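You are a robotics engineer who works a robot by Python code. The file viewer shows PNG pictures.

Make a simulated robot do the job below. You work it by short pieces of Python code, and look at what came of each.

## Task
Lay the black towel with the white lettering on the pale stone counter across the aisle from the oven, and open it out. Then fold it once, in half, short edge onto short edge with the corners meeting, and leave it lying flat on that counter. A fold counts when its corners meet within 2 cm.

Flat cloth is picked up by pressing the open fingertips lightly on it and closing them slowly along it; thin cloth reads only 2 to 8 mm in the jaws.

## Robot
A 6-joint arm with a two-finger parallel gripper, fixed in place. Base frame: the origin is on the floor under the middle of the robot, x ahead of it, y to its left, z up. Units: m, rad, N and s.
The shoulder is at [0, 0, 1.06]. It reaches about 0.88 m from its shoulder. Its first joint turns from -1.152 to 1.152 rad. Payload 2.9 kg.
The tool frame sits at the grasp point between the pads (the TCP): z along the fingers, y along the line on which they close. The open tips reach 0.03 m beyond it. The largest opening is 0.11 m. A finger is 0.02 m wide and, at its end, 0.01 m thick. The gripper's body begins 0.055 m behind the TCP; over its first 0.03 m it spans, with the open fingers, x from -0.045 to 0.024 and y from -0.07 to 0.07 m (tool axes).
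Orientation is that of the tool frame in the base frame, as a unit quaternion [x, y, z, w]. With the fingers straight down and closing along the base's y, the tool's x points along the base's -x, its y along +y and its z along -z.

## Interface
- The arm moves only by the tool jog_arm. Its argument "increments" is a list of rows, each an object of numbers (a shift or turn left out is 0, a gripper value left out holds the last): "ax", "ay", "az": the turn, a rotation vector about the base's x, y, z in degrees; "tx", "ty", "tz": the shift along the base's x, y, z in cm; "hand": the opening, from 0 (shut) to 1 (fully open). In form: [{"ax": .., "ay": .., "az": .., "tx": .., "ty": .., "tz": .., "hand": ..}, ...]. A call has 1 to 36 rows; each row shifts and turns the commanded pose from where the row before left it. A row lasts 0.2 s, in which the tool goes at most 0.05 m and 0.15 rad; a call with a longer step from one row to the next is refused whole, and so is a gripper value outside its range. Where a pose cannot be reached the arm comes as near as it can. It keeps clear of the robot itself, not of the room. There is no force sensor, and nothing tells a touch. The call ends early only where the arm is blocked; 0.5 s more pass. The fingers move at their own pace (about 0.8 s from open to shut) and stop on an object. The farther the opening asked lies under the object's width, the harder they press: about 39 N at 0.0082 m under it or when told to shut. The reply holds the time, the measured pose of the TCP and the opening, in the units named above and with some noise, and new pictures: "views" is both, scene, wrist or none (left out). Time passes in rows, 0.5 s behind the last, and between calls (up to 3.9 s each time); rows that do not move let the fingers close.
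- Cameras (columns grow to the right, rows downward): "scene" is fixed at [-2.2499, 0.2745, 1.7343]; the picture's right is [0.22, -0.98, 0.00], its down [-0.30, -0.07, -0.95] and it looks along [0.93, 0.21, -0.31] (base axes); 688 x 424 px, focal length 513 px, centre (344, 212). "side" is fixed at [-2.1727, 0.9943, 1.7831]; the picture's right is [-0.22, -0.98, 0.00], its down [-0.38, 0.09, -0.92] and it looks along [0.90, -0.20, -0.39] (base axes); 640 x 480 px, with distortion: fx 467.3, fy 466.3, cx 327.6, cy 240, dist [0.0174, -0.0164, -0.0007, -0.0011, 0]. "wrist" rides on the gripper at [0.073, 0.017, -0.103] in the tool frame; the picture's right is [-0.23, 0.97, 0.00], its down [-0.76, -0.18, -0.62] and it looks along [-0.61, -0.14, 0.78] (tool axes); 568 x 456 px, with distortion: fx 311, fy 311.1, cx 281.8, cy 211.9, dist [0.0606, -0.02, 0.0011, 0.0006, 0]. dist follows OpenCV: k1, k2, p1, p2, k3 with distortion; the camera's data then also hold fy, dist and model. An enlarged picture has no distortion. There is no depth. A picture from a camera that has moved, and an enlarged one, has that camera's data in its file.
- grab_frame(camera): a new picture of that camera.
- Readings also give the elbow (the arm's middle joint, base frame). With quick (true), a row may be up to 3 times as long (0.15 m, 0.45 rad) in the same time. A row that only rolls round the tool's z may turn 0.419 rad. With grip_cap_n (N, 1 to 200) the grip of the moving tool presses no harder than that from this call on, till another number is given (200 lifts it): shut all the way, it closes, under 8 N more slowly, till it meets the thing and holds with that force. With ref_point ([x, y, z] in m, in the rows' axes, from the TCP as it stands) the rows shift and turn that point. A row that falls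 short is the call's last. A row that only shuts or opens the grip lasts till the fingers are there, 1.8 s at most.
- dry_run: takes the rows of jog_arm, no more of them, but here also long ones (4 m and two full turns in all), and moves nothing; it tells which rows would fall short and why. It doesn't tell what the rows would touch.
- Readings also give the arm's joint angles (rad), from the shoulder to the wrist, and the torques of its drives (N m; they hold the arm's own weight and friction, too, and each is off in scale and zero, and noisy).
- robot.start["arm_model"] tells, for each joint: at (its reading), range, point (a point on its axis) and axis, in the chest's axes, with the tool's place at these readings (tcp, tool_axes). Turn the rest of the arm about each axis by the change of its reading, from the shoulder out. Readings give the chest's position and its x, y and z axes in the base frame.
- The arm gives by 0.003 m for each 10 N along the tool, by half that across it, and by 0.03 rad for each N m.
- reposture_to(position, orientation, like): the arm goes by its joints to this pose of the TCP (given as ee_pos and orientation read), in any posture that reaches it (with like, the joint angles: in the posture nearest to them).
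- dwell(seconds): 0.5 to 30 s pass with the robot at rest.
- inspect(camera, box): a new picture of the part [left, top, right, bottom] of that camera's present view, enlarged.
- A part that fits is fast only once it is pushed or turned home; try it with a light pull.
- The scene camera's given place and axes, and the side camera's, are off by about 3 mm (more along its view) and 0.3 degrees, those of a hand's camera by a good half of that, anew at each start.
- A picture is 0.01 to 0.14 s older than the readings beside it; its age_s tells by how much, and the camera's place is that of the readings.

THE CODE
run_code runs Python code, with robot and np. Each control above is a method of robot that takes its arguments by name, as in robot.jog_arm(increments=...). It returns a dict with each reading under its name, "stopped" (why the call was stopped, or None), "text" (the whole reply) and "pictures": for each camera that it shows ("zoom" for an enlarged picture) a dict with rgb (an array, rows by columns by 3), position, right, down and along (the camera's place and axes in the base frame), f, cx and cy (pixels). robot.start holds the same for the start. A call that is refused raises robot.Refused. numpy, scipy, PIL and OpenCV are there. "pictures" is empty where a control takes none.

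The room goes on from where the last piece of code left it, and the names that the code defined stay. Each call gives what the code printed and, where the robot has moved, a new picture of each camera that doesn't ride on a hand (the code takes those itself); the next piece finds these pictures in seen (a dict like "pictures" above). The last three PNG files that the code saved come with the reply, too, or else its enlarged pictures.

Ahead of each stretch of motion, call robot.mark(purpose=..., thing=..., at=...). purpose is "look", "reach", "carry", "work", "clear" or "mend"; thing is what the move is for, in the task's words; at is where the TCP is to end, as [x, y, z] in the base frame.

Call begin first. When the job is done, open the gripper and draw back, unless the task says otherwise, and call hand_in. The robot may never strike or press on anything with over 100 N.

Request:
begin()

```text
The code runs in /workdir/runs/start0.
t: 0.0
ee_pos: [0.3695, 0.0069, 1.2797]
orientation: [0.0, 1.0, 0.0, 0.0]
opening: 0.1099
joint angles: [-0.021, 0.089, 0.0, 1.389, 0.0, 1.663, 0.021]
joint torques: [0.37, -7.53, 0.17, -5.0, -0.03, -0.05, 0.04]
elbow: [0.0606, 0.0013, 1.4228]
chest position: [-0.0004, 0.0, 1.0611]
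chest axes: [[1.0, 0.0, 0.0], [0.0, 1.0, 0.0], [0.0, 0.0, 1.0]]
at 0 s; pictures: scene, side
```

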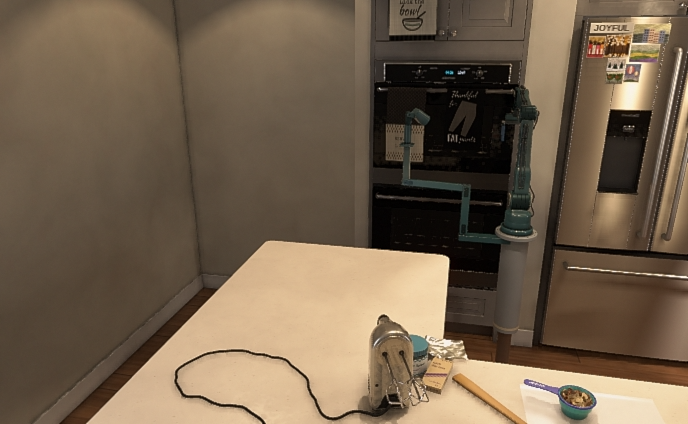

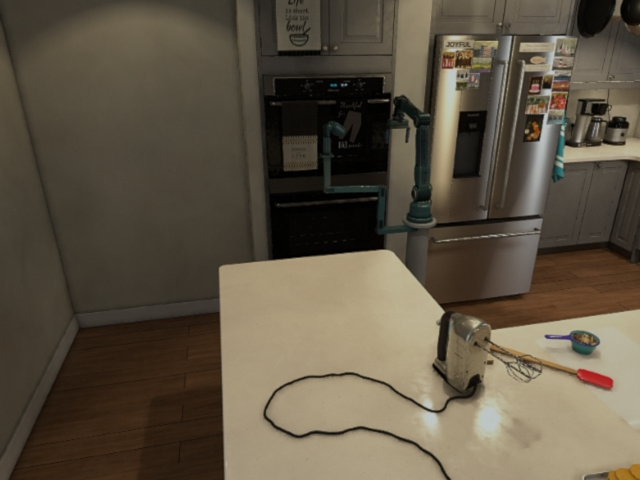

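```python
import json
s=robot.start
print(s.keys())
for k,v in s.items():
    if k!='pictures': print(k, v)
for k,p in s['pictures'].items():
    print(k,{a:(b if a!='rgb' else b.shape) for a,b in p.items()})
print([m for m in dir(robot) if not m.startswith('_')])
r=robot.inspect(camera='scene',box=[370,60,560,190])
r=robot.inspect(camera='side',box=[260,70,450,200])
```

```text
dict_keys(['stopped', 'text', 't', 'ee_pos', 'orientation', 'opening', 'joint angles', 'joint torques', 'elbow', 'chest position', 'chest axes', 'pictures', 'arm_model'])
stopped None
text t: 0.0
ee_pos: [0.3695, 0.0069, 1.2797]
orientation: [0.0, 1.0, 0.0, 0.0]
opening: 0.1099
joint angles: [-0.021, 0.089, 0.0, 1.389, 0.0, 1.663, 0.021]
joint torques: [0.37, -7.53, 0.17, -5.0, -0.03, -0.05, 0.04]
elbow: [0.0606, 0.0013, 1.4228]
chest position: [-0.0004, 0.0, 1.0611]
chest axes: [[1.0, 0.0, 0.0], [0.0, 1.0, 0.0], [0.0, 0.0, 1.0]]
t 0.0
ee_pos [0.3695, 0.0069, 1.2797]
orientation [0.0, 1.0, 0.0, 0.0]
opening 0.1099
joint angles [-0.021, 0.089, 0.0, 1.389, 0.0, 1.663, 0.021]
joint torques [0.37, -7.53, 0.17, -5.0, -0.03, -0.05, 0.04]
elbow [0.0606, 0.0013, 1.4228]
chest position [-0.0004, 0.0, 1.0611]
chest axes [[1.0, 0.0, 0.0], [0.0, 1.0, 0.0], [0.0, 0.0, 1.0]]
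arm_model {'at': [-0.02042, 0.08831, 0.0, 1.38876, -0.00035, 1.664, 0.02059], 'range': [[-1.11701, 1.11701], [-1.46608, 2.05949], [0.0, 0.0], [0.03491, 2.56563], [-1.46608, 1.46608], [-2.00713, 2.00713], [-3.00197, 3.00197]], 'point': [[0.0, 0.0, -0.119], [0.0, 0.0, 0.0], [0.0097, 0.0002, 0.1097], [0.0613, 0.0012, 0.3632], [0.3096, 0.0063, 0.4158], [0.37, 0.0076, 0.4214], [0.37, 0.0076, 0.3554]], 'axis': [[0.0, 0.0, -1.0], [-0.0204, 0.9998, 0.0], [0.0, 0.0, 0.0], [-0.0204, 0.9998, 0.0], [0.0936, 0.0019, -0.9956], [-0.0207, 0.9998, 0.0], [0.0006, 0.0, -1.0]], 'slides': [False, False, False, False, False, False, False], 'tcp': [0.3701, 0.0076, 0.2204], 'tool_axes': [[-1.0, -0.0001, -0.0006], [-0.0001, 1.0, 0.0], [0.0006, 0.0, -1.0]]}
scene {'position': array([-2.2499,  0.2745,  1.7343]), 'right': array([ 0.2203, -0.9754,  0.    ]), 'down': array([-0.3044, -0.0687, -0.9501]), 'along': array([ 0.9267,  0.2093, -0.312 ]), 'f': 513.0, 'cx': 344.0, 'cy': 212.0, 'age_s': 0.042, 'rgb': (424, 688, 3)}
wrist {'position': array([0.2981, 0.0248, 1.3846]), 'right': array([2.274e-01, 9.738e-01, 3.000e-04]), 'down': array([ 0.7616, -0.1781,  0.6231]), 'along': array([ 0.607 , -0.1414, -0.7821]), 'f': 311.0, 'cx': 281.8, 'cy': 211.9, 'fy': 311.1, 'dist': array([ 0.0606, -0.02  ,  0.0011,  0.0006,  0.    ]), 'model': 'radial', 'age_s': 0.047, 'rgb': (456, 568, 3)}
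side {'position': array([-2.1727,  0.9943,  1.7831]), 'right': array([-0.2193, -0.9757,  0.    ]), 'down': array([-0.3795,  0.0853, -0.9213]), 'along': array([ 0.8988, -0.202 , -0.3889]), 'f': 467.3, 'cx': 327.6, 'cy': 240.0, 'fy': 466.3, 'dist': array([ 0.0174, -0.0164, -0.0007, -0.0011,  0.    ]), 'model': 'radial', 'age_s': 0.038, 'rgb': (480, 640, 3)}
['Refused', 'start']
at 0 s; pictures: 002_zoom.png, 003_zoom.png
```

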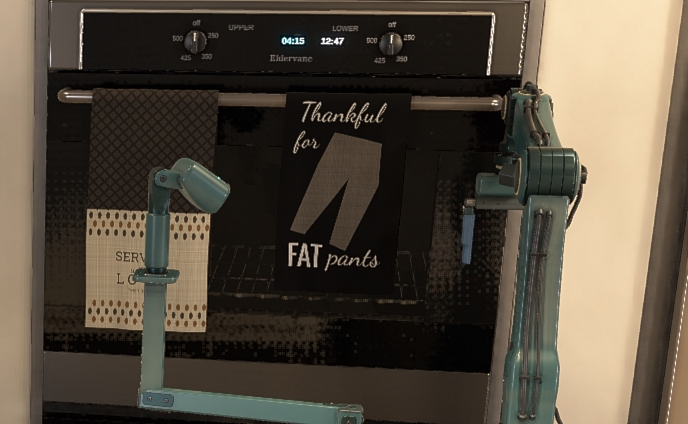

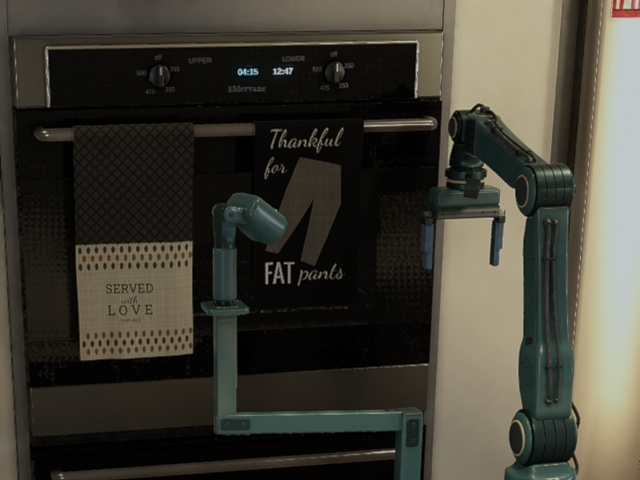

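```python
from PIL import Image
import cv2
def save(p,name,scale=1,gamma=1.0):
    im=p['rgb'] if isinstance(p,dict) else p
    im=(255*(im/255.)**gamma).astype(np.uint8)
    if scale!=1: im=cv2.resize(im,None,fx=scale,fy=scale,interpolation=cv2.INTER_CUBIC)
    Image.fromarray(im).save(name)
save(s['pictures']['wrist'],'w.png',2,0.7)
save(s['pictures']['scene'],'a.png',2,0.7)
save(s['pictures']['side'],'b.png',2,0.7)
```

```text
at 0 s; pictures: w.png, a.png, b.png
```

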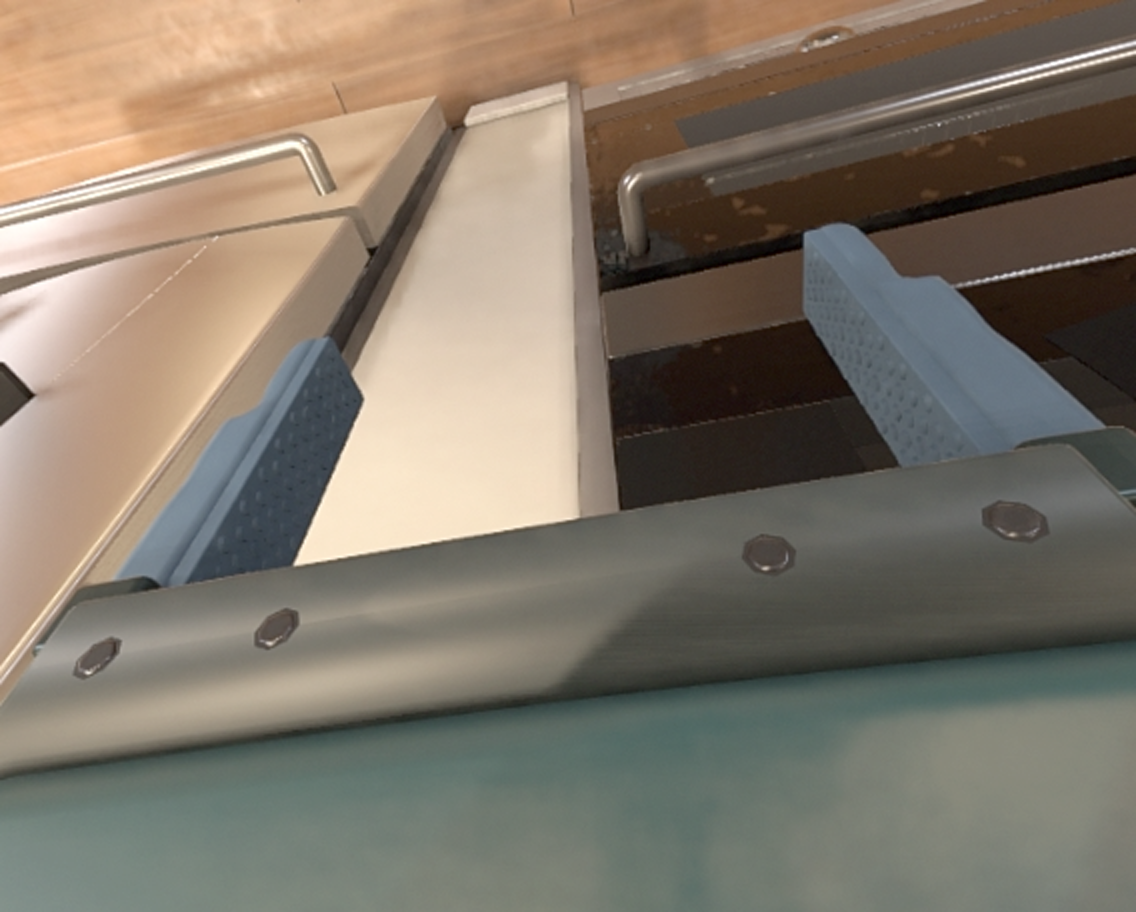

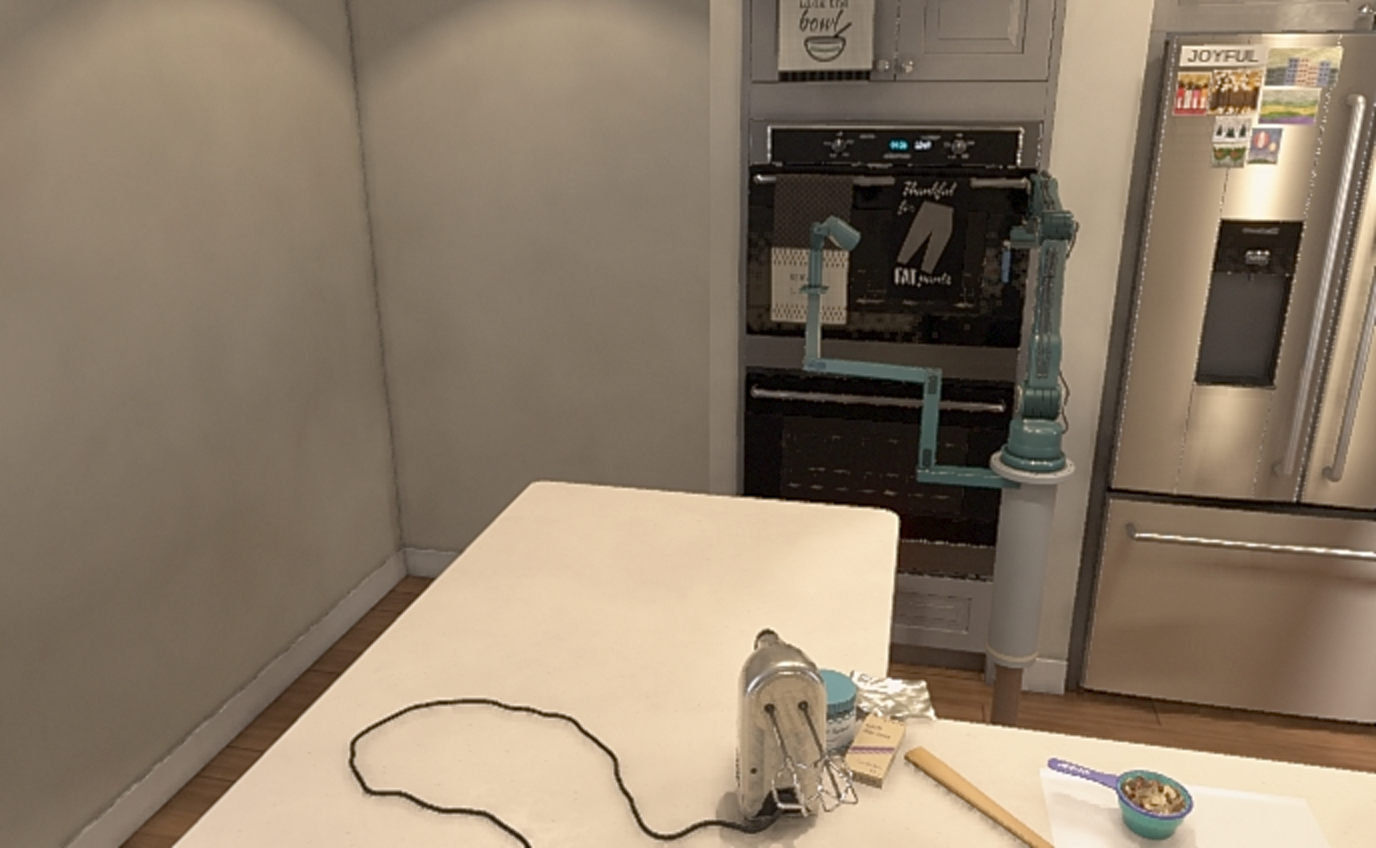

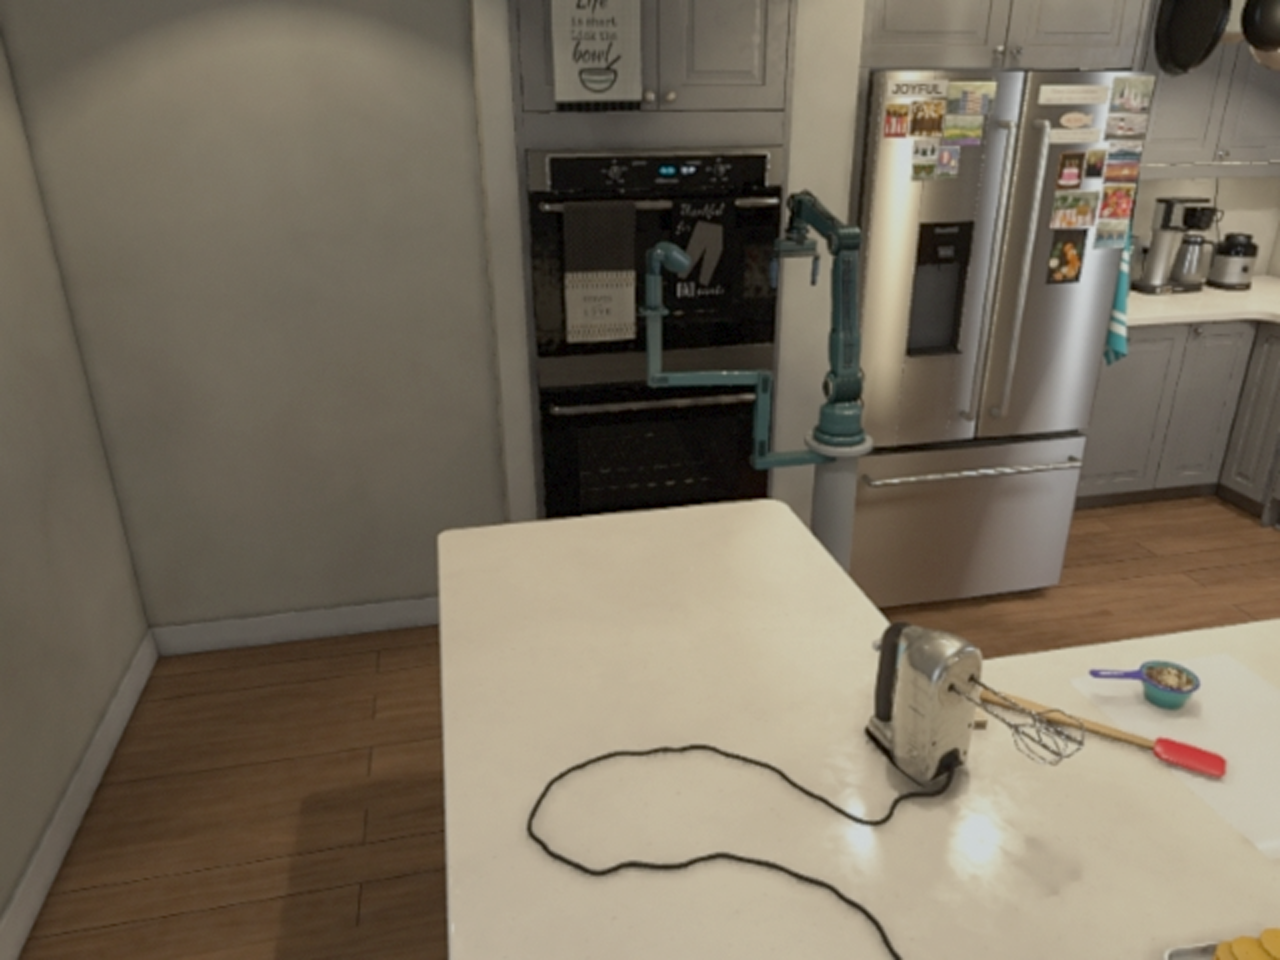

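```python
def ray(p,u,v):
    if 'dist' in p and p.get('dist') is not None:
        K=np.array([[p['f'],0,p['cx']],[0,p.get('fy',p['f']),p['cy']],[0,0,1.]])
        xy=cv2.undistortPoints(np.array([[[u,v]]],float),K,np.array(p['dist'],float))[0,0]
    else:
        xy=[(u-p['cx'])/p['f'],(v-p['cy'])/p.get('fy',p['f'])]
    d=np.array(p['along'])+xy[0]*np.array(p['right'])+xy[1]*np.array(p['down'])
    return np.array(p['position'],float),d/np.linalg.norm(d)
def tri(*obs):
    A=np.zeros((3,3));b=np.zeros(3);R=[]
    for p,u,v in obs:
        o,d=ray(p,u,v);M=np.eye(3)-np.outer(d,d);A+=M;b+=M@o;R.append((o,M))
    X=np.linalg.solve(A,b)
    return X,[float(np.linalg.norm(M@(X-o))) for o,M in R]
def onplane(p,u,v,val,ax=2):
    o,d=ray(p,u,v);return o+d*(val-o[ax])/d[ax]
def proj(p,X):
    X=np.atleast_2d(X)-np.array(p['position'])
    c=np.stack([X@p['right'],X@p['down'],X@p['along']],1)
    K=np.array([[p['f'],0,p['cx']],[0,p.get('fy',p['f']),p['cy']],[0,0,1.]])
    dist=np.array(p['dist'],float) if p.get('dist') is not None else np.zeros(5)
    return cv2.projectPoints(c,np.zeros(3),np.zeros(3),K,dist)[0][:,0]
def zoom(cam,box,n=1):
    ims=[]
    for i in range(n):
        z=robot.inspect(camera=cam,box=box)['pictures']['zoom'];ims.append(z['rgb'].astype(float))
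    z=dict(z);z['rgb']=np.mean(ims,0);return z
za=zoom('scene',[425,80,540,152],4); zb=zoom('side',[310,88,417,168],4)
for z in (za,zb): print({a:(b if a!='rgb' else b.shape) for a,b in z.items()})
save(za,'a.png',2,0.45);save(zb,'b.png',2,0.45)
```

```text
{'position': array([-2.2499,  0.2745,  1.7343]), 'right': array([ 0.2203, -0.9754,  0.    ]), 'down': array([-0.3044, -0.0687, -0.9501]), 'along': array([ 0.9267,  0.2093, -0.312 ]), 'f': 3020.9, 'cx': -471.6, 'cy': 777.3, 'age_s': 0.042, 'rgb': (424, 688, 3)}
{'position': array([-2.1727,  0.9943,  1.7831]), 'right': array([-0.2193, -0.9757,  0.    ]), 'down': array([-0.3795,  0.0853, -0.9213]), 'along': array([ 0.8988, -0.202 , -0.3889]), 'f': 2797.1, 'cx': 105.1, 'cy': 910.5, 'age_s': 0.038, 'rgb': (480, 640, 3)}
at 0 s; pictures: a.png, b.png
```

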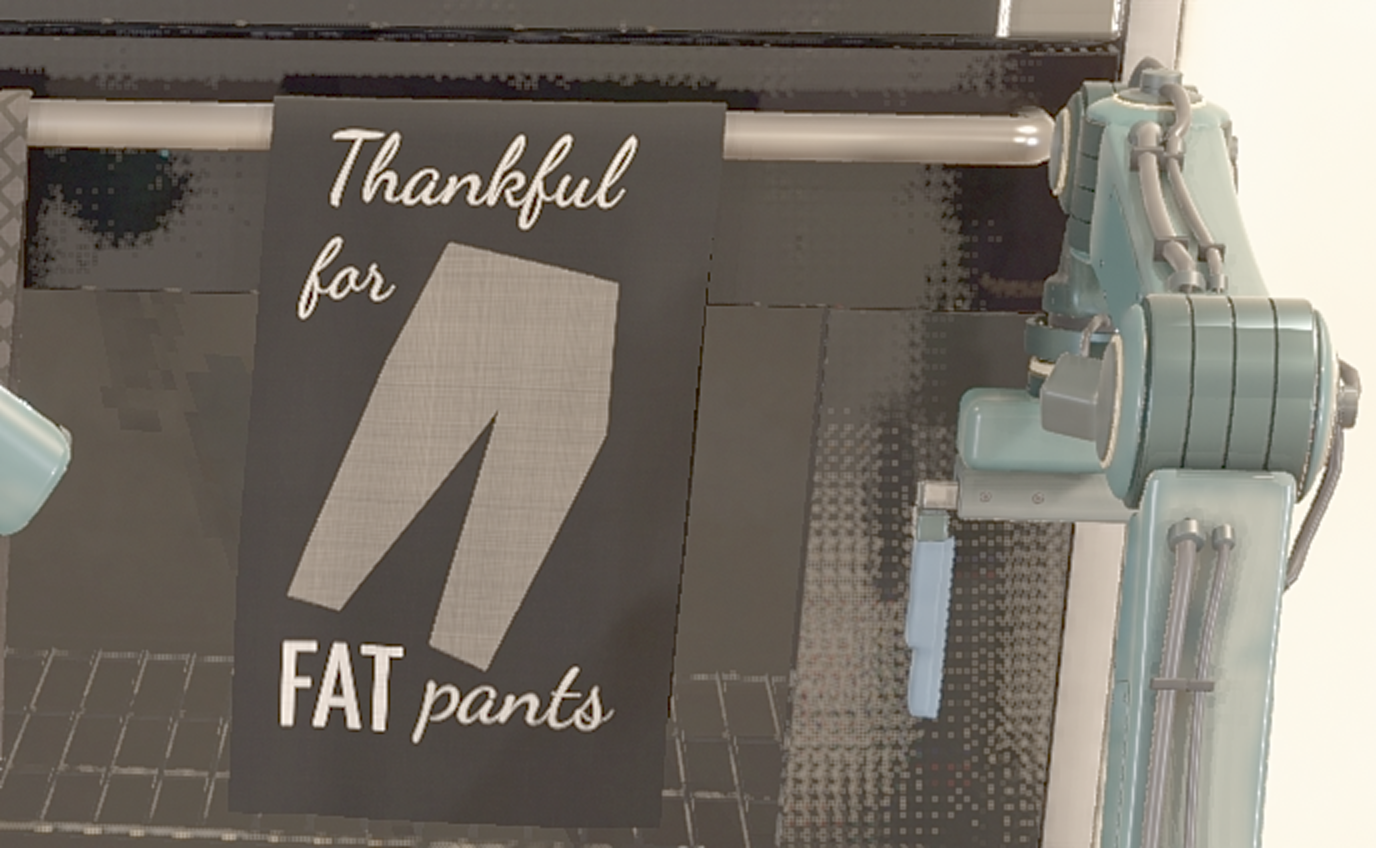

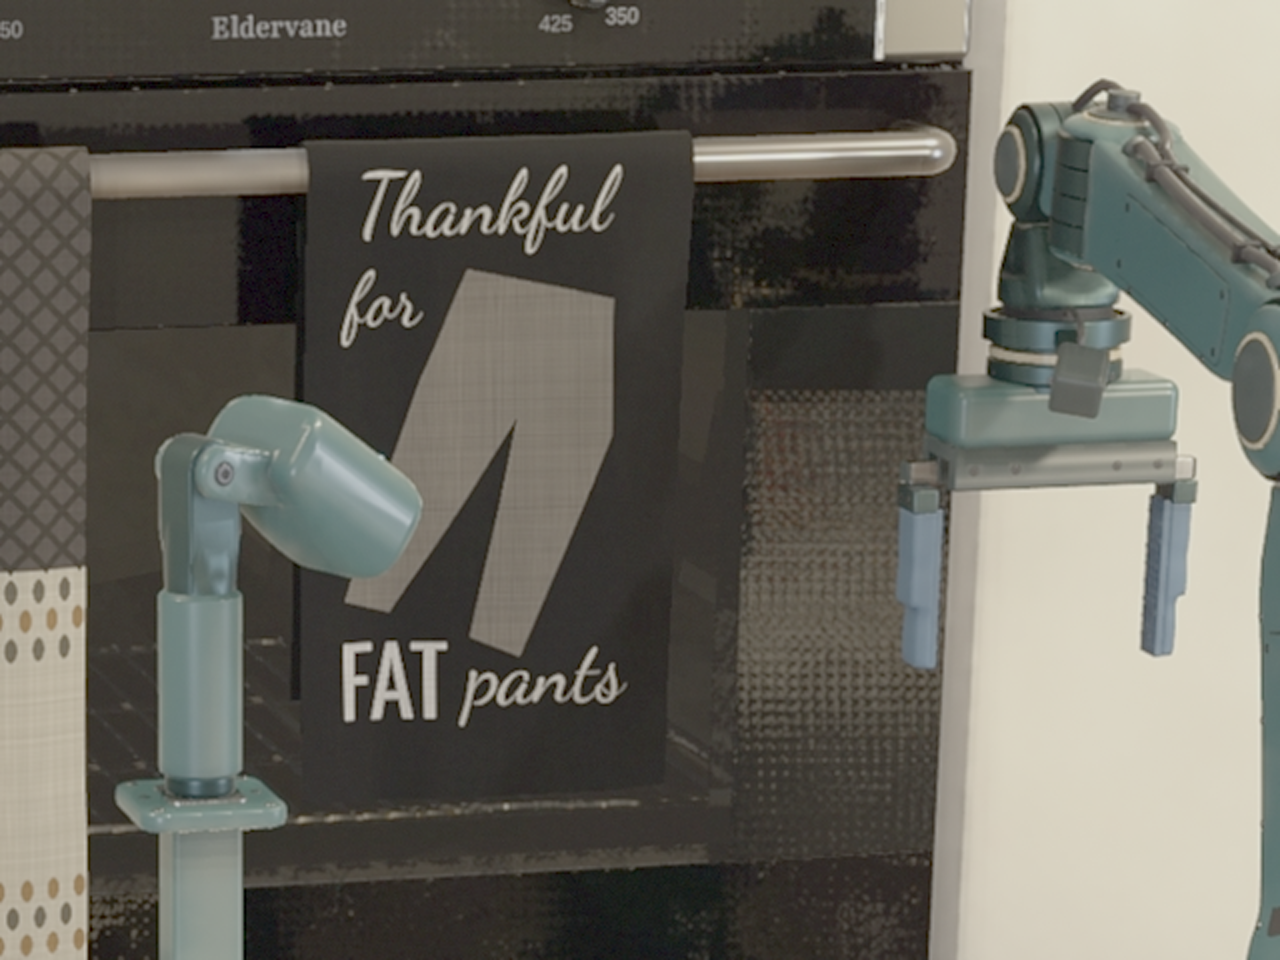

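```python
np.set_printoptions(precision=4,suppress=True,linewidth=160)
def T2(name,a,b,pa=None,pb=None,sc=2):
    pa=pa or za;pb=pb or zb
    X,e=tri((pa,(a[0]+.5)/sc-.5,(a[1]+.5)/sc-.5),(pb,(b[0]+.5)/sc-.5,(b[1]+.5)/sc-.5));print(name,X,np.round(e,4));return X
T2('pants TL',(450,241),(468,268))
T2('pants TR',(619,284),(615,298))
T2('crotch',(498,410),(517,419))
T2('leg L',(287,596),(345,603))
T2('leg R',(486,671),(521,657))
T2('F bottom',(281,726),(345,722))
T2('top L',(274,97),(307,142))
T2('top R',(727,103),(692,131))
T2('bot L',(229,810),(302,803))
T2('bot R',(660,828),(664,783))
T2('finger tip',(923,717),(920,668))
T2('handle end',(1030,137),(933,152))
zc=zoom('scene',[250,220,470,356],2); zd=zoom('side',[205,230,435,402],2)
save(zc,'a.png',2,1);save(zd,'b.png',2,1)
```

```text
pants TL [0.4659 0.2748 1.4451] [0.0151 0.0151]
pants TR [0.4627 0.2028 1.4292] [0.0148 0.0148]
crotch [0.4651 0.2494 1.3739] [0.015 0.015]
leg L [0.4632 0.3341 1.2902] [0.0152 0.0152]
leg R [0.4598 0.2465 1.261 ] [0.0152 0.0152]
F bottom [0.4648 0.3332 1.2323] [0.0152 0.0152]
top L [0.4688 0.353  1.5041] [0.015 0.015]
top R [0.472  0.164  1.5045] [0.0152 0.0152]
bot L [0.4679 0.3538 1.193 ] [0.0153 0.0153]
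bot R [0.4771 0.1664 1.1916] [0.015 0.015]
finger tip [0.3903 0.0664 1.2608] [0.0146 0.0146]
handle end [0.4833 0.0386 1.4912] [0.0158 0.0158]
at 0 s; pictures: a.png, b.png
```

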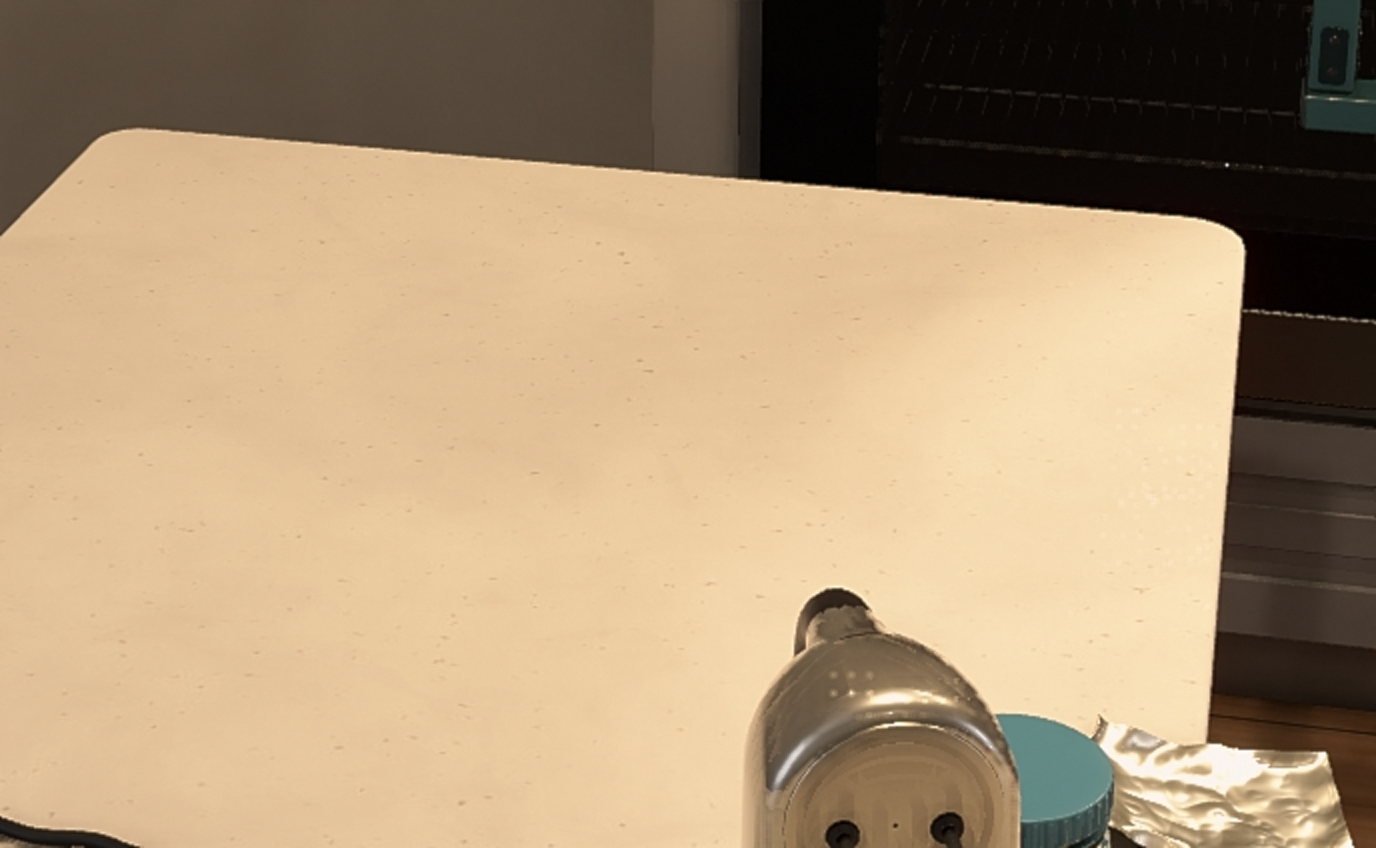

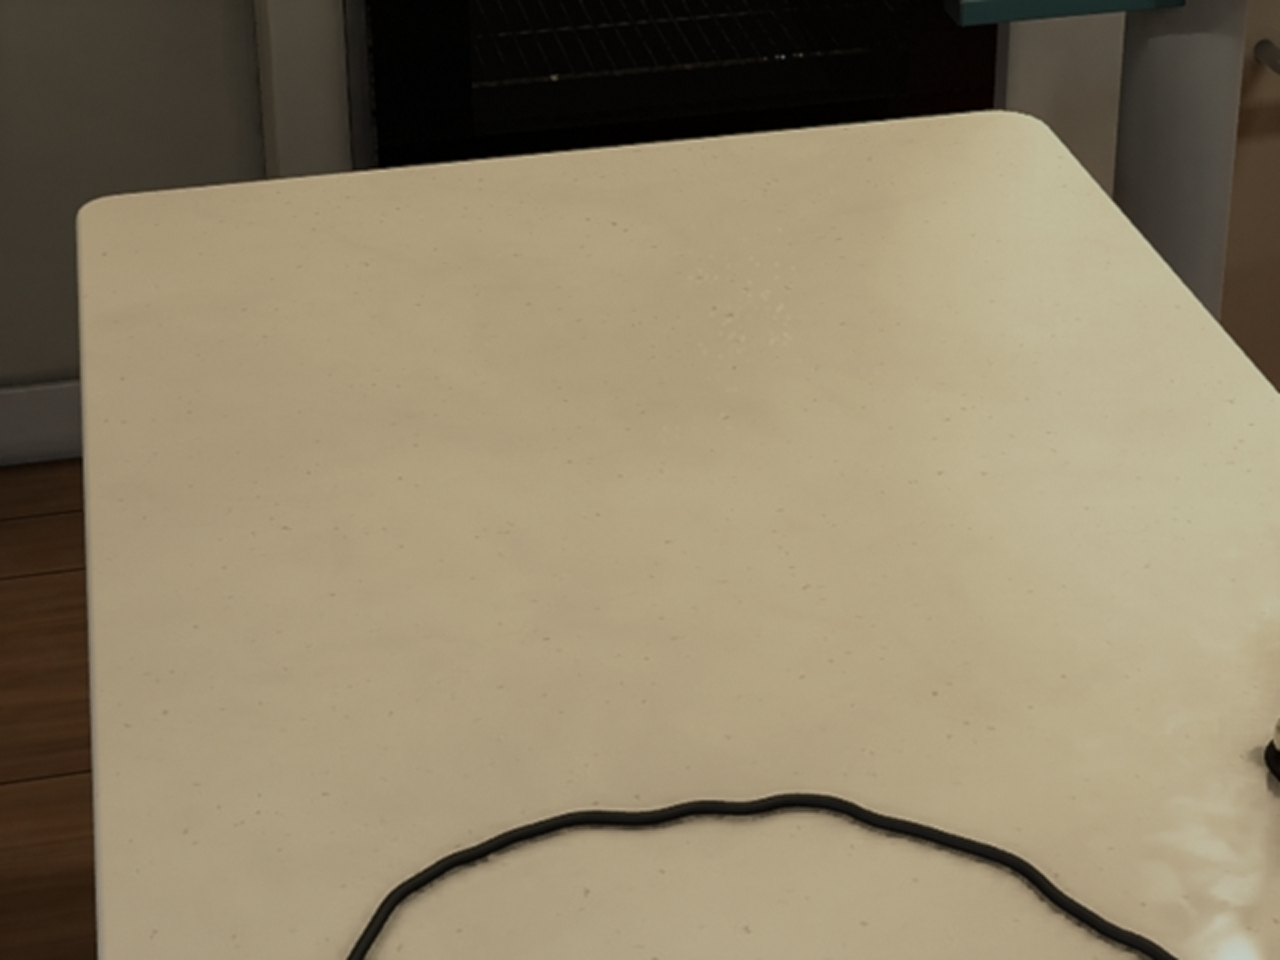

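```python
from scipy.spatial.transform import Rotation as Rot
from scipy.optimize import least_squares
am=s['arm_model']; q0=np.array(am['at']); PT=np.array(am['point']); AX=np.array(am['axis']); RNG=np.array(am['range'])
CH=np.array([0,0,1.06])
TA=np.array(am['tool_axes']).T
def fk(q,pts=False):
    R=np.eye(3);t=np.zeros(3);P=[]
    for i in range(7):
        P.append(R@PT[i]+t+CH)
        if i==2: continue
        a=AX[i]/np.linalg.norm(AX[i]);Ri=Rot.from_rotvec(a*(q[i]-q0[i])).as_matrix()
        t=R@(PT[i]-Ri@PT[i])+t;R=R@Ri
    p=R@np.array(am['tcp'])+t+CH
    return (p,R@TA,np.array(P)) if pts else (p,R@TA)
print(fk(np.array(s['joint angles']),True))
T2('speck',(623,253),(614,223),zc,zd)
T2('corner R',(1228,226),(1030,115),zc,zd)
T2('corner L',(112,131),(88,202),zc,zd)
ze=zoom('scene',[470,80,580,250],2); zf=zoom('side',[360,85,480,250],2)
save(ze,'a.png',2,0.6);save(zf,'b.png',2,0.6)
print(ze['rgb'].shape,zf['rgb'].shape)
```

```text
(array([0.3704, 0.0078, 1.2801]), array([[-1.    ,  0.0001,  0.0007],
       [ 0.0001,  1.    ,  0.    ],
       [-0.0007,  0.    , -1.    ]]), array([[0.    , 0.    , 0.941 ],
       [0.    , 0.    , 1.06  ],
       [0.0098, 0.0002, 1.1697],
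       [0.0615, 0.0012, 1.4232],
       [0.3099, 0.0065, 1.4755],
       [0.3703, 0.0078, 1.4811],
       [0.3703, 0.0078, 1.4151]]))
speck [-0.4565  0.6601  0.9222] [0.0108 0.0108]
corner R [-0.3464  0.2932  0.9277] [0.0121 0.0121]
corner L [-0.3387  1.0428  0.9251] [0.0115 0.0115]
(424, 688, 3) (480, 640, 3)
at 0 s; pictures: a.png, b.png
```

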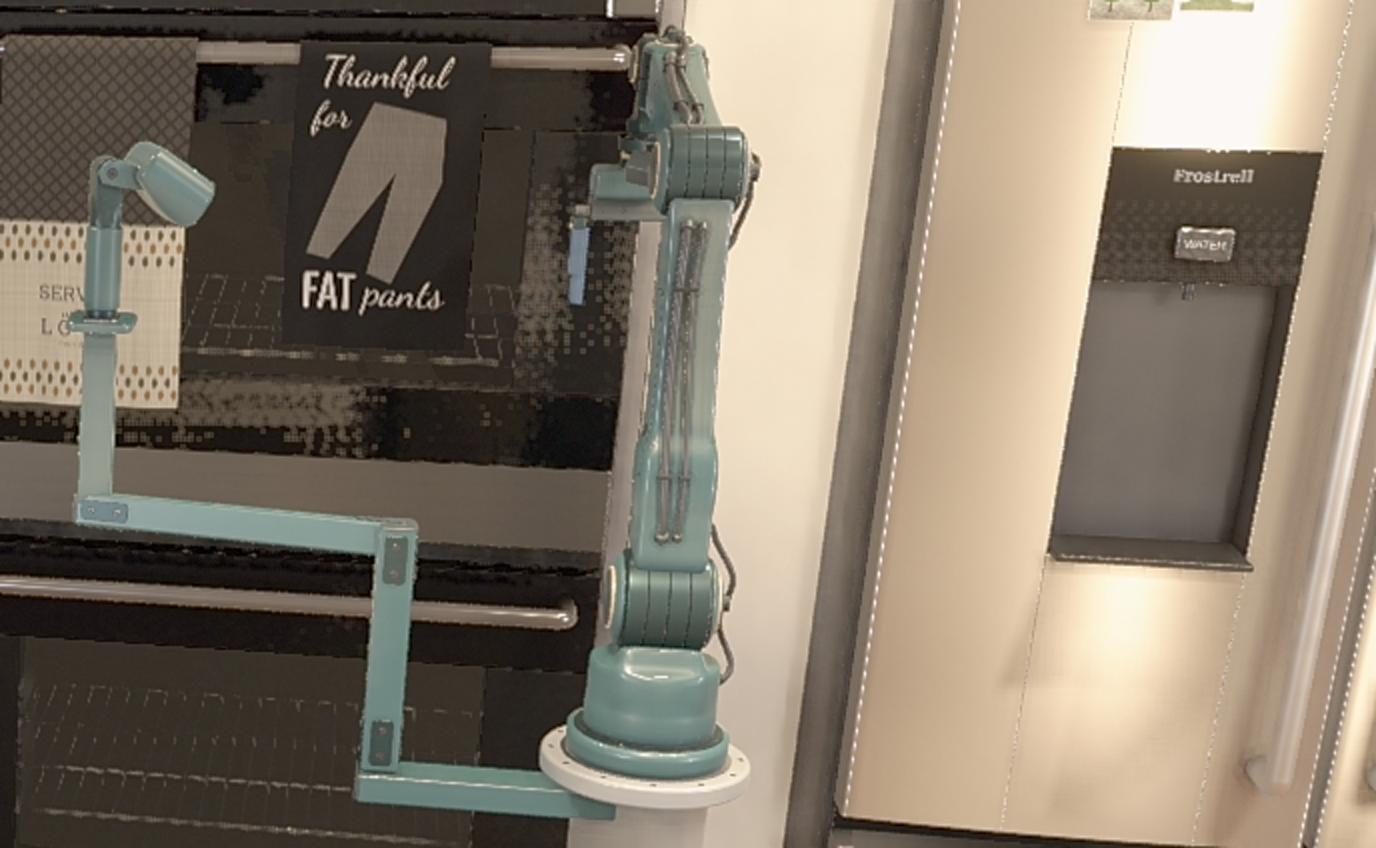

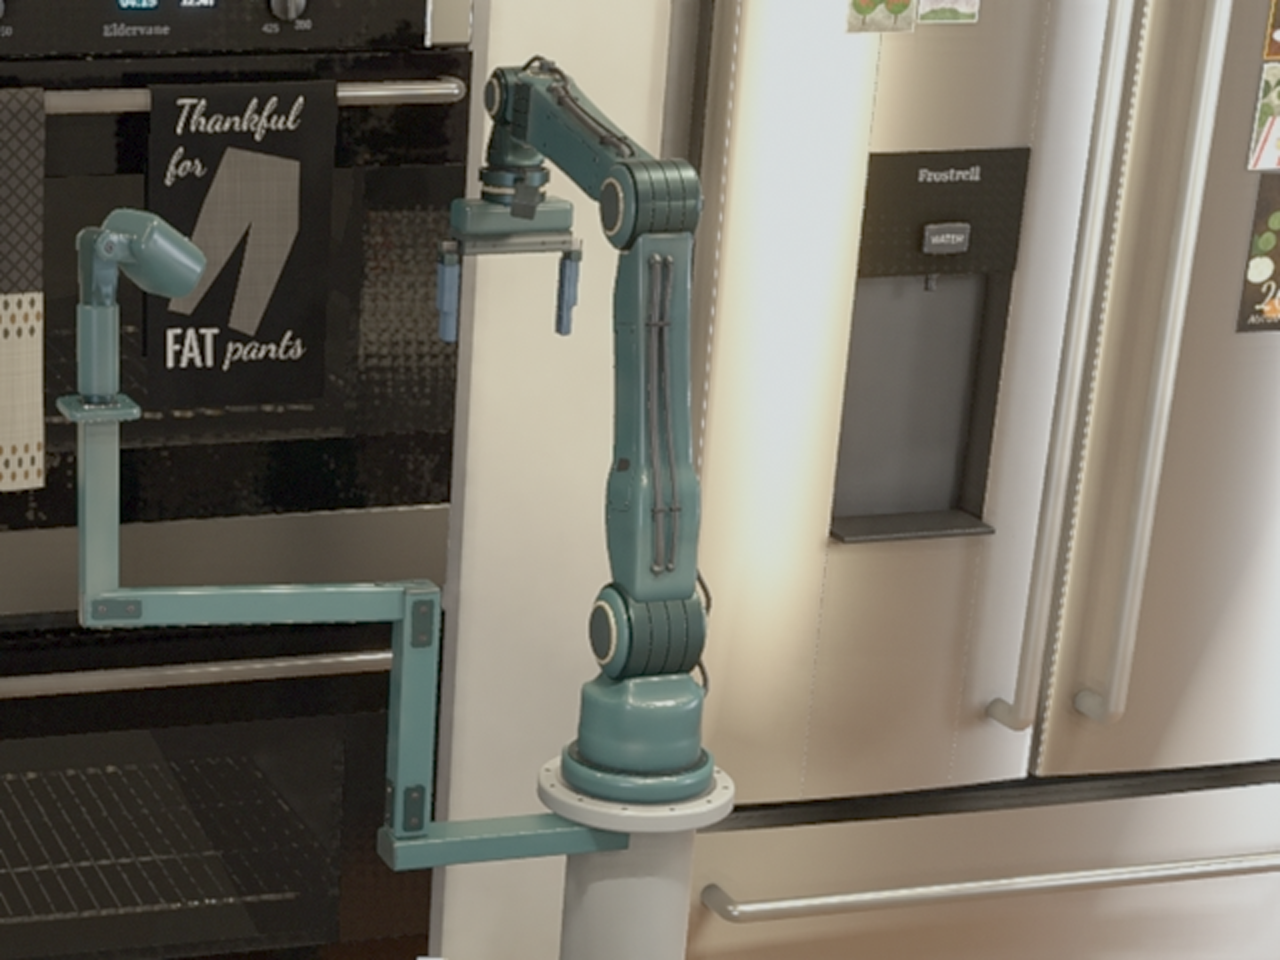

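```python
zg=zoom('scene',[460,180,575,251],2); zh=zoom('side',[365,165,472,245],2)
save(zg,'a.png',2,0.6);save(zh,'b.png',2,0.6)
zi=zoom('side',[370,85,477,165],2);save(zi,'c.png',2,0.6)
```

```text
at 0 s; pictures: a.png, b.png, c.png
```

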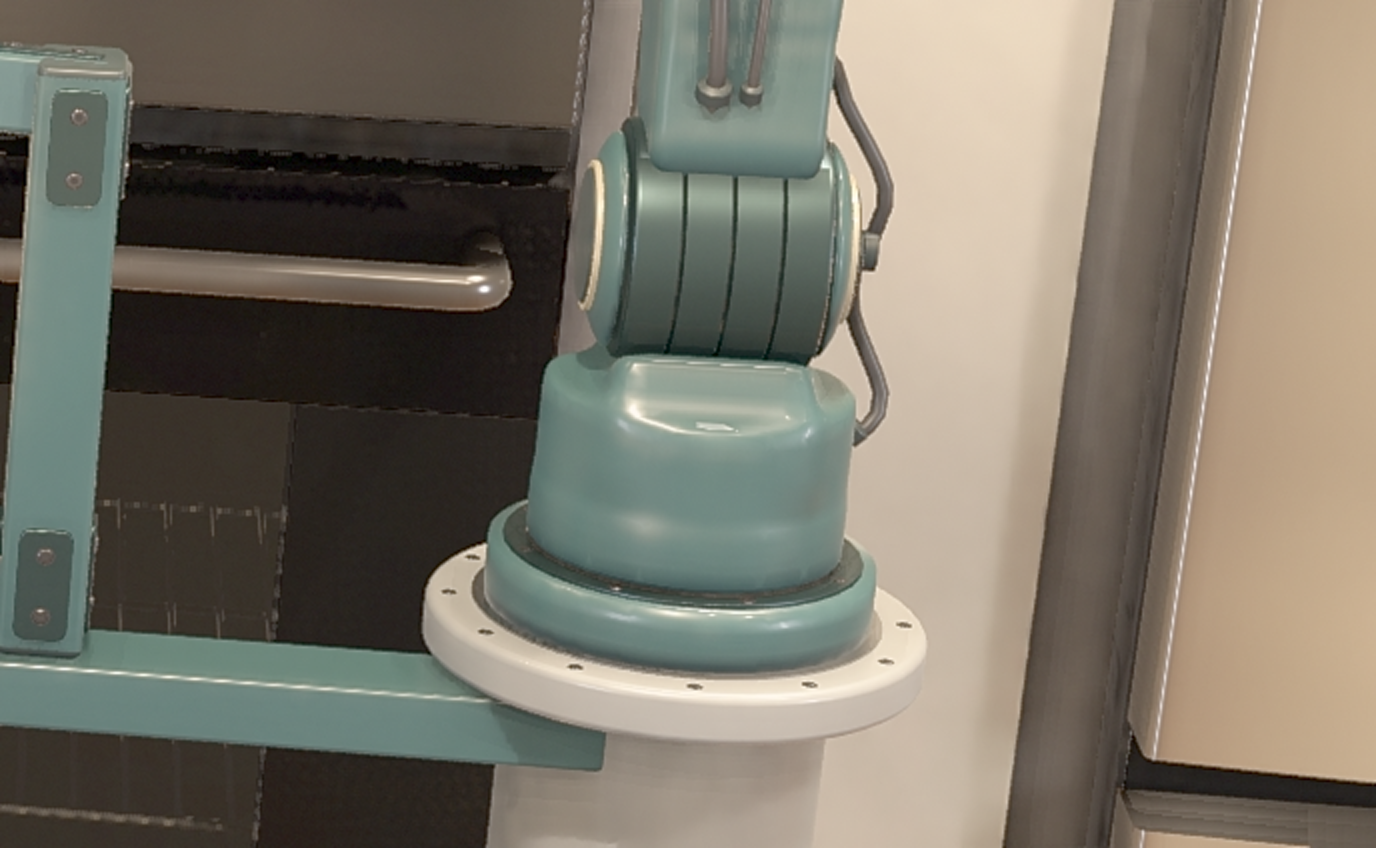

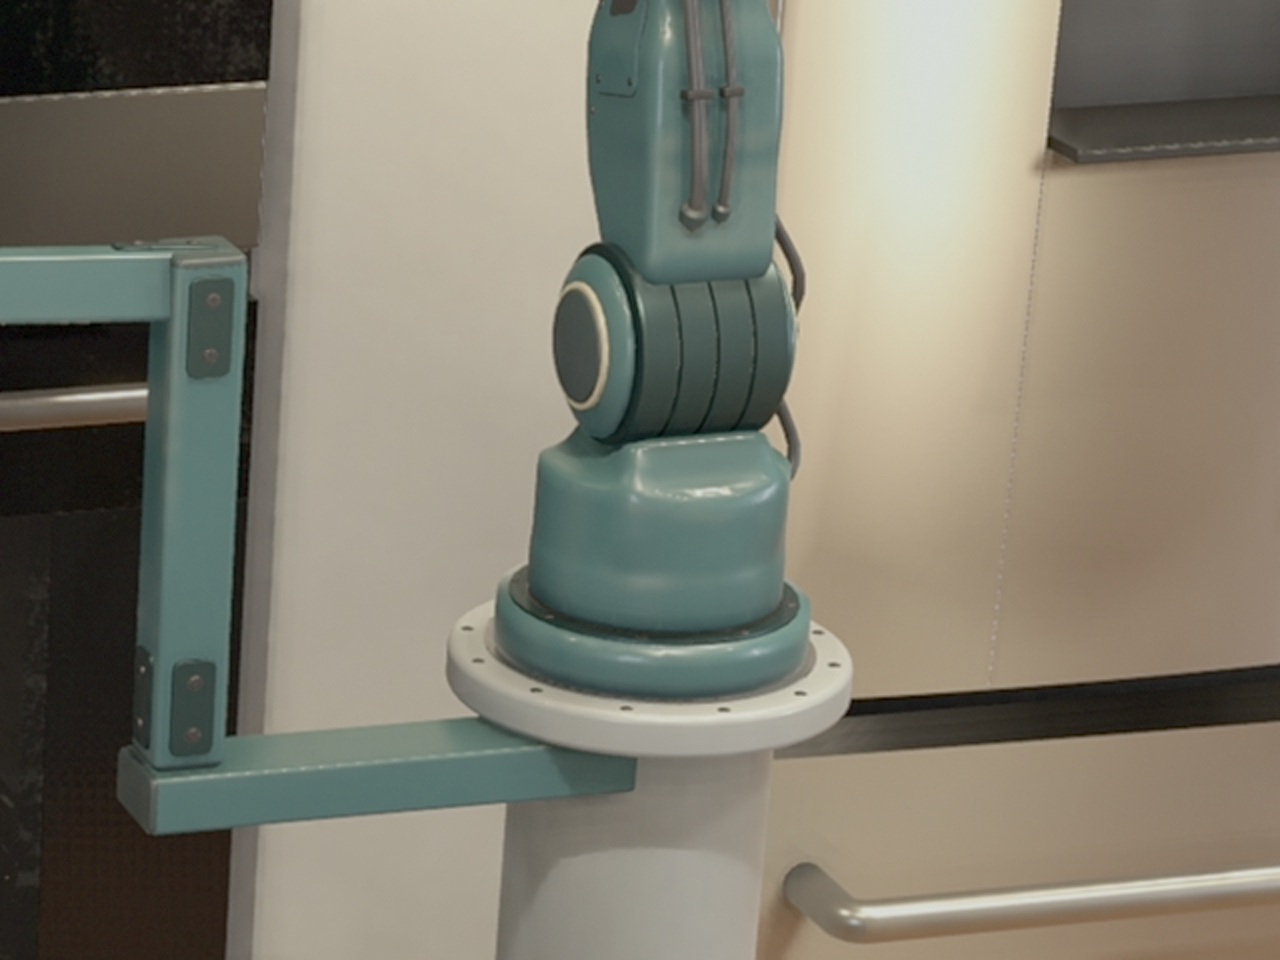

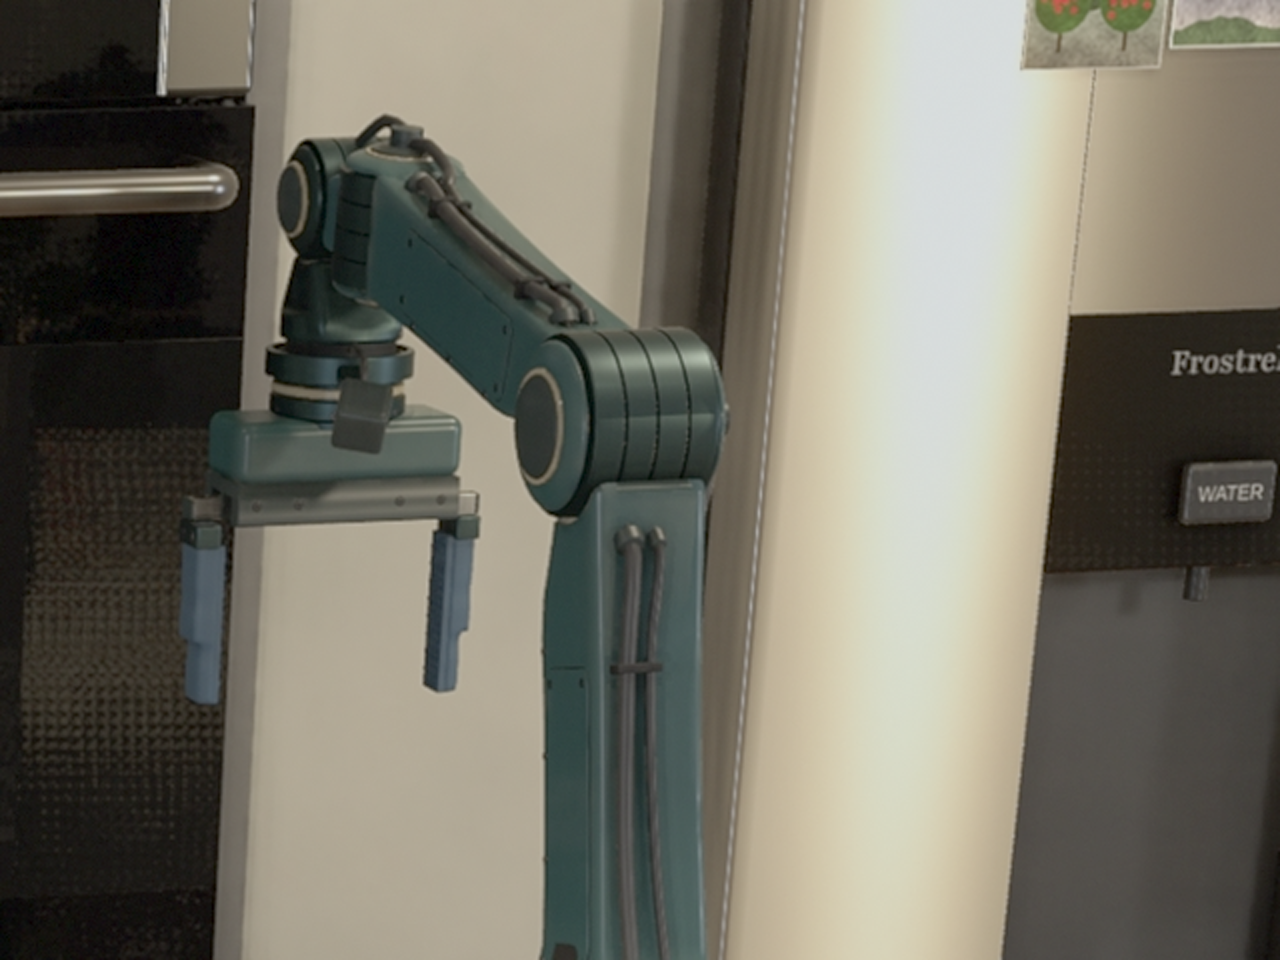

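```python
def px(a,sc=2): return np.array([(a[0]+.5)/sc-.5,(a[1]+.5)/sc-.5])
CAL={'scene':np.zeros(6),'side':np.zeros(6)}
def cname(p):
    for k in ('scene','side'):
        if np.linalg.norm(np.array(p.get('pos0',p['position']))-s['pictures'][k]['position'])<1e-3: return k
def fix(p,cal=None):
    cal=cal or CAL
    k=cname(p); c=cal[k]; R=Rot.from_rotvec(c[:3]).as_matrix(); o=dict(p); b=s['pictures'][k]
    for a in ('right','down','along'): o[a]=R@b[a]
    o['position']=b['position']+c[3:]; o['pos0']=b['position']; return o
pairs=[((450,241),(468,268),za,zb),((619,284),(615,298),za,zb),((498,410),(517,419),za,zb),((287,596),(345,603),za,zb),((486,671),(521,657),za,zb),((281,726),(345,722),za,zb),
 ((623,253),(614,223),zc,zd),((79,117),(213,300),zg,zh),((73,181),(210,355),zg,zh),((45,555),(195,681),zg,zh),((41,617),(192,734),zg,zh),
 ((1205,244),(1229,492),ze,zi),((1251,568),(993,531),ze,zf),((1323,153),(1029,149),ze,zf)]
bs=[(472,556),(449,592),(485,632),(575,666),(695,686),(810,685),(886,661),(904,625)]
bd=[(467,628),(478,660),(536,690),(626,708),(724,709),(800,693),(834,665),(818,632)]
KNOWN=[]  # (picture, pixel, X, sigma px)
KNOWN+= [(za,px((923,714)),np.array([0.3697,0.0672,1.2498]),2.),(zi,px((203,699)),np.array([0.3697,0.0672,1.2498]),2.),(zi,px((441,686)),np.array([0.3697,-0.0528,1.2498]),2.)]
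def resid(x):
    cal={'scene':x[:6],'side':x[6:12]};r=[]
    for k in cal: r+=list(cal[k][:3]/np.radians(0.3))+list(cal[k][3:]/0.004)
    d1,d2,d3,rb,hb,ph=x[12:18];n=np.array([-0.0204,1,0])
    def ob(p,uv,X,sg=1.): r.extend((proj(fix(p,cal),X)[0]-uv)/sg)
    for X,a,b in [(np.array([0,0,1.06])+n*d1,(zg,(587,235)),(zh,(578,345))),(np.array([.0610,.0012,1.423])+n*d2,(za,(1108,398)),(zi,(537,426))),(np.array([.3698,.0073,1.4811])+n*d3,(za,(1058,155)),(zi,(291,199)))]:
        ob(a[0],px(a[1]),X,1.5);ob(b[0],px(b[1]),X,1.5)
    for i in range(8):
        an=np.radians(60+30*i)+ph;X=np.array([rb*np.cos(an),rb*np.sin(an),hb]);ob(zg,px(bs[i]),X,1.5);ob(zh,px(bd[i]),X,1.5)
    for p,uv,X,sg in KNOWN: ob(p,uv,X,sg)
    for a,b,pa,pb in pairs:
        X,e=tri((fix(pa,cal),*px(a)),(fix(pb,cal),*px(b)));ob(pa,px(a),X);ob(pb,px(b),X)
    return np.array(r)
x0=np.r_[np.zeros(12),.05,.04,.04,.09,.92,0]
sol=least_squares(resid,x0,x_scale=0.01,loss='soft_l1');print(sol.x,np.degrees(sol.x[[0,1,2,6,7,8]]));print(np.round(resid(sol.x),1))
CAL={'scene':sol.x[:6],'side':sol.x[6:12]}
def T2(name,a,b,pa=None,pb=None,sc=2):
    pa=pa or za;pb=pb or zb
    X,e=tri((fix(pa),*px(a,sc)),(fix(pb),*px(b,sc)));print(name,X,np.round(e,4));return X
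T2('pants TL',(450,241),(468,268))
T2('pants TR',(619,284),(615,298))
T2('crotch',(498,410),(517,419))
T2('leg L',(287,596),(345,603))
T2('leg R',(486,671),(521,657))
T2('F bottom',(281,726),(345,722))
T2('top L',(274,97),(307,142))
T2('top R',(727,103),(692,131))
T2('bot L',(229,810),(302,803))
T2('bot R',(660,828),(664,783))
T2('finger tip',(923,717),(920,668))
T2('handle end',(1030,137),(933,152))
T2('speck',(623,253),(614,223),zc,zd)
T2('corner R',(1228,226),(1030,115),zc,zd)
T2('corner L',(112,131),(88,202),zc,zd)
T2('mast pivot',(112,172),(108,246),ze,zf)
T2('mast head end',(205,200),(195,275),ze,zf)
T2('mast head top',(143,142),(120,210),ze,zf)
T2('mast knee',(103,511),(116,608),ze,zf)
T2('mast knee2',(79,117),(213,300),zg,zh)
T2('mast knee3',(41,617),(192,734),zg,zh)
T2('door corner',(1122,57),(971,71),za,zb)
```

```text
[ 0.0008  0.0108  0.0004  0.0003 -0.0002 -0.0011  0.0009 -0.0002 -0.0025 -0.0003 -0.0001 -0.0008  0.045   0.0373  0.0291  0.0811  0.9167  0.0005] [ 0.0459  0.6196  0.0235  0.0496 -0.0102 -0.1458]
[ 0.2  2.1  0.1  0.1 -0.  -0.3  0.2 -0.  -0.5 -0.1 -0.  -0.2  0.1 -0.4 -0.1 -0.1 -0.2  0.9  0.2  0.1 -0.1 -1.3  0.2 -0.1  0.1  0.3  0.  -0.2 -0.1 -0.1 -0.1
  0.1  0.1 -0.1 -0.1 -0.1  0.1  0.3  0.   0.  -0.1  0.1 -0.1  0.1 -0.1 -0.2  0.   0.   0.1  0.1  0.  -0.2 -0.  -0.2 -0.  -0.1  0.2 -0.1  0.3  0.5 -0.3  0.9
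  0.  -0.1 -0.  -0.4  0.1 -0.4 -0.  -0.1  0.  -0.3 -0.  -0.2  0.  -0.  -0.  -0.4  0.  -0.1 -0.  -0.3  0.  -0.1 -0.  -0.3 -0.   0.1 -0.  -0.2  0.  -0.1  0.
 -0.2  0.  -0.4  0.   0.   0.  -0.2  0.  -0.1  0.  -0.3  0.   0.1  0.  -0.1  0.1 -0.3 -0.   0.1  0.1 -0.2 -0.1  0.2  0.1 -0.4]
pants TL [0.4473 0.2741 1.4313] [0.0001 0.0001]
pants TR [0.4436 0.2026 1.4156] [0.0001 0.0001]
crotch [0.4462 0.249  1.3605] [0. 0.]
leg L [0.4449 0.3332 1.2773] [0.0002 0.0002]
leg R [0.441  0.2461 1.2483] [0.0001 0.0001]
F bottom [0.4464 0.3323 1.2196] [0.0001 0.0001]
top L [0.4506 0.3518 1.49  ] [0. 0.]
top R [0.4529 0.1641 1.4903] [0.0002 0.0002]
bot L [0.4495 0.3527 1.1805] [0.0001 0.0001]
bot R [0.4575 0.1665 1.1791] [0.0001 0.0001]
finger tip [0.3712 0.0672 1.2483] [0. 0.]
handle end [0.4636 0.0395 1.477 ] [0.0007 0.0007]
speck [-0.4662  0.6587  0.914 ] [0.0002 0.0002]
corner R [-0.358   0.2928  0.9192] [0.0012 0.0012]
corner L [-0.3481  1.0402  0.9166] [0. 0.]
mast pivot [0.0081 0.4943 1.4154] [0.0005 0.0005]
mast head end [0.0323 0.4147 1.3874] [0.003 0.003]
mast head top [0.0579 0.4728 1.4357] [0.0003 0.0003]
mast knee [-0.0025  0.4899  1.1128] [0.0001 0.0001]
mast knee2 [-0.0483  0.23    1.1068] [0.0001 0.0001]
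mast knee3 [-0.047   0.2298  0.9123] [0.0002 0.0002]
door corner [ 0.5246 -0.0001  1.5064] [0.0004 0.0004]
at 0 s; pictures: none, as the robot has not moved
```

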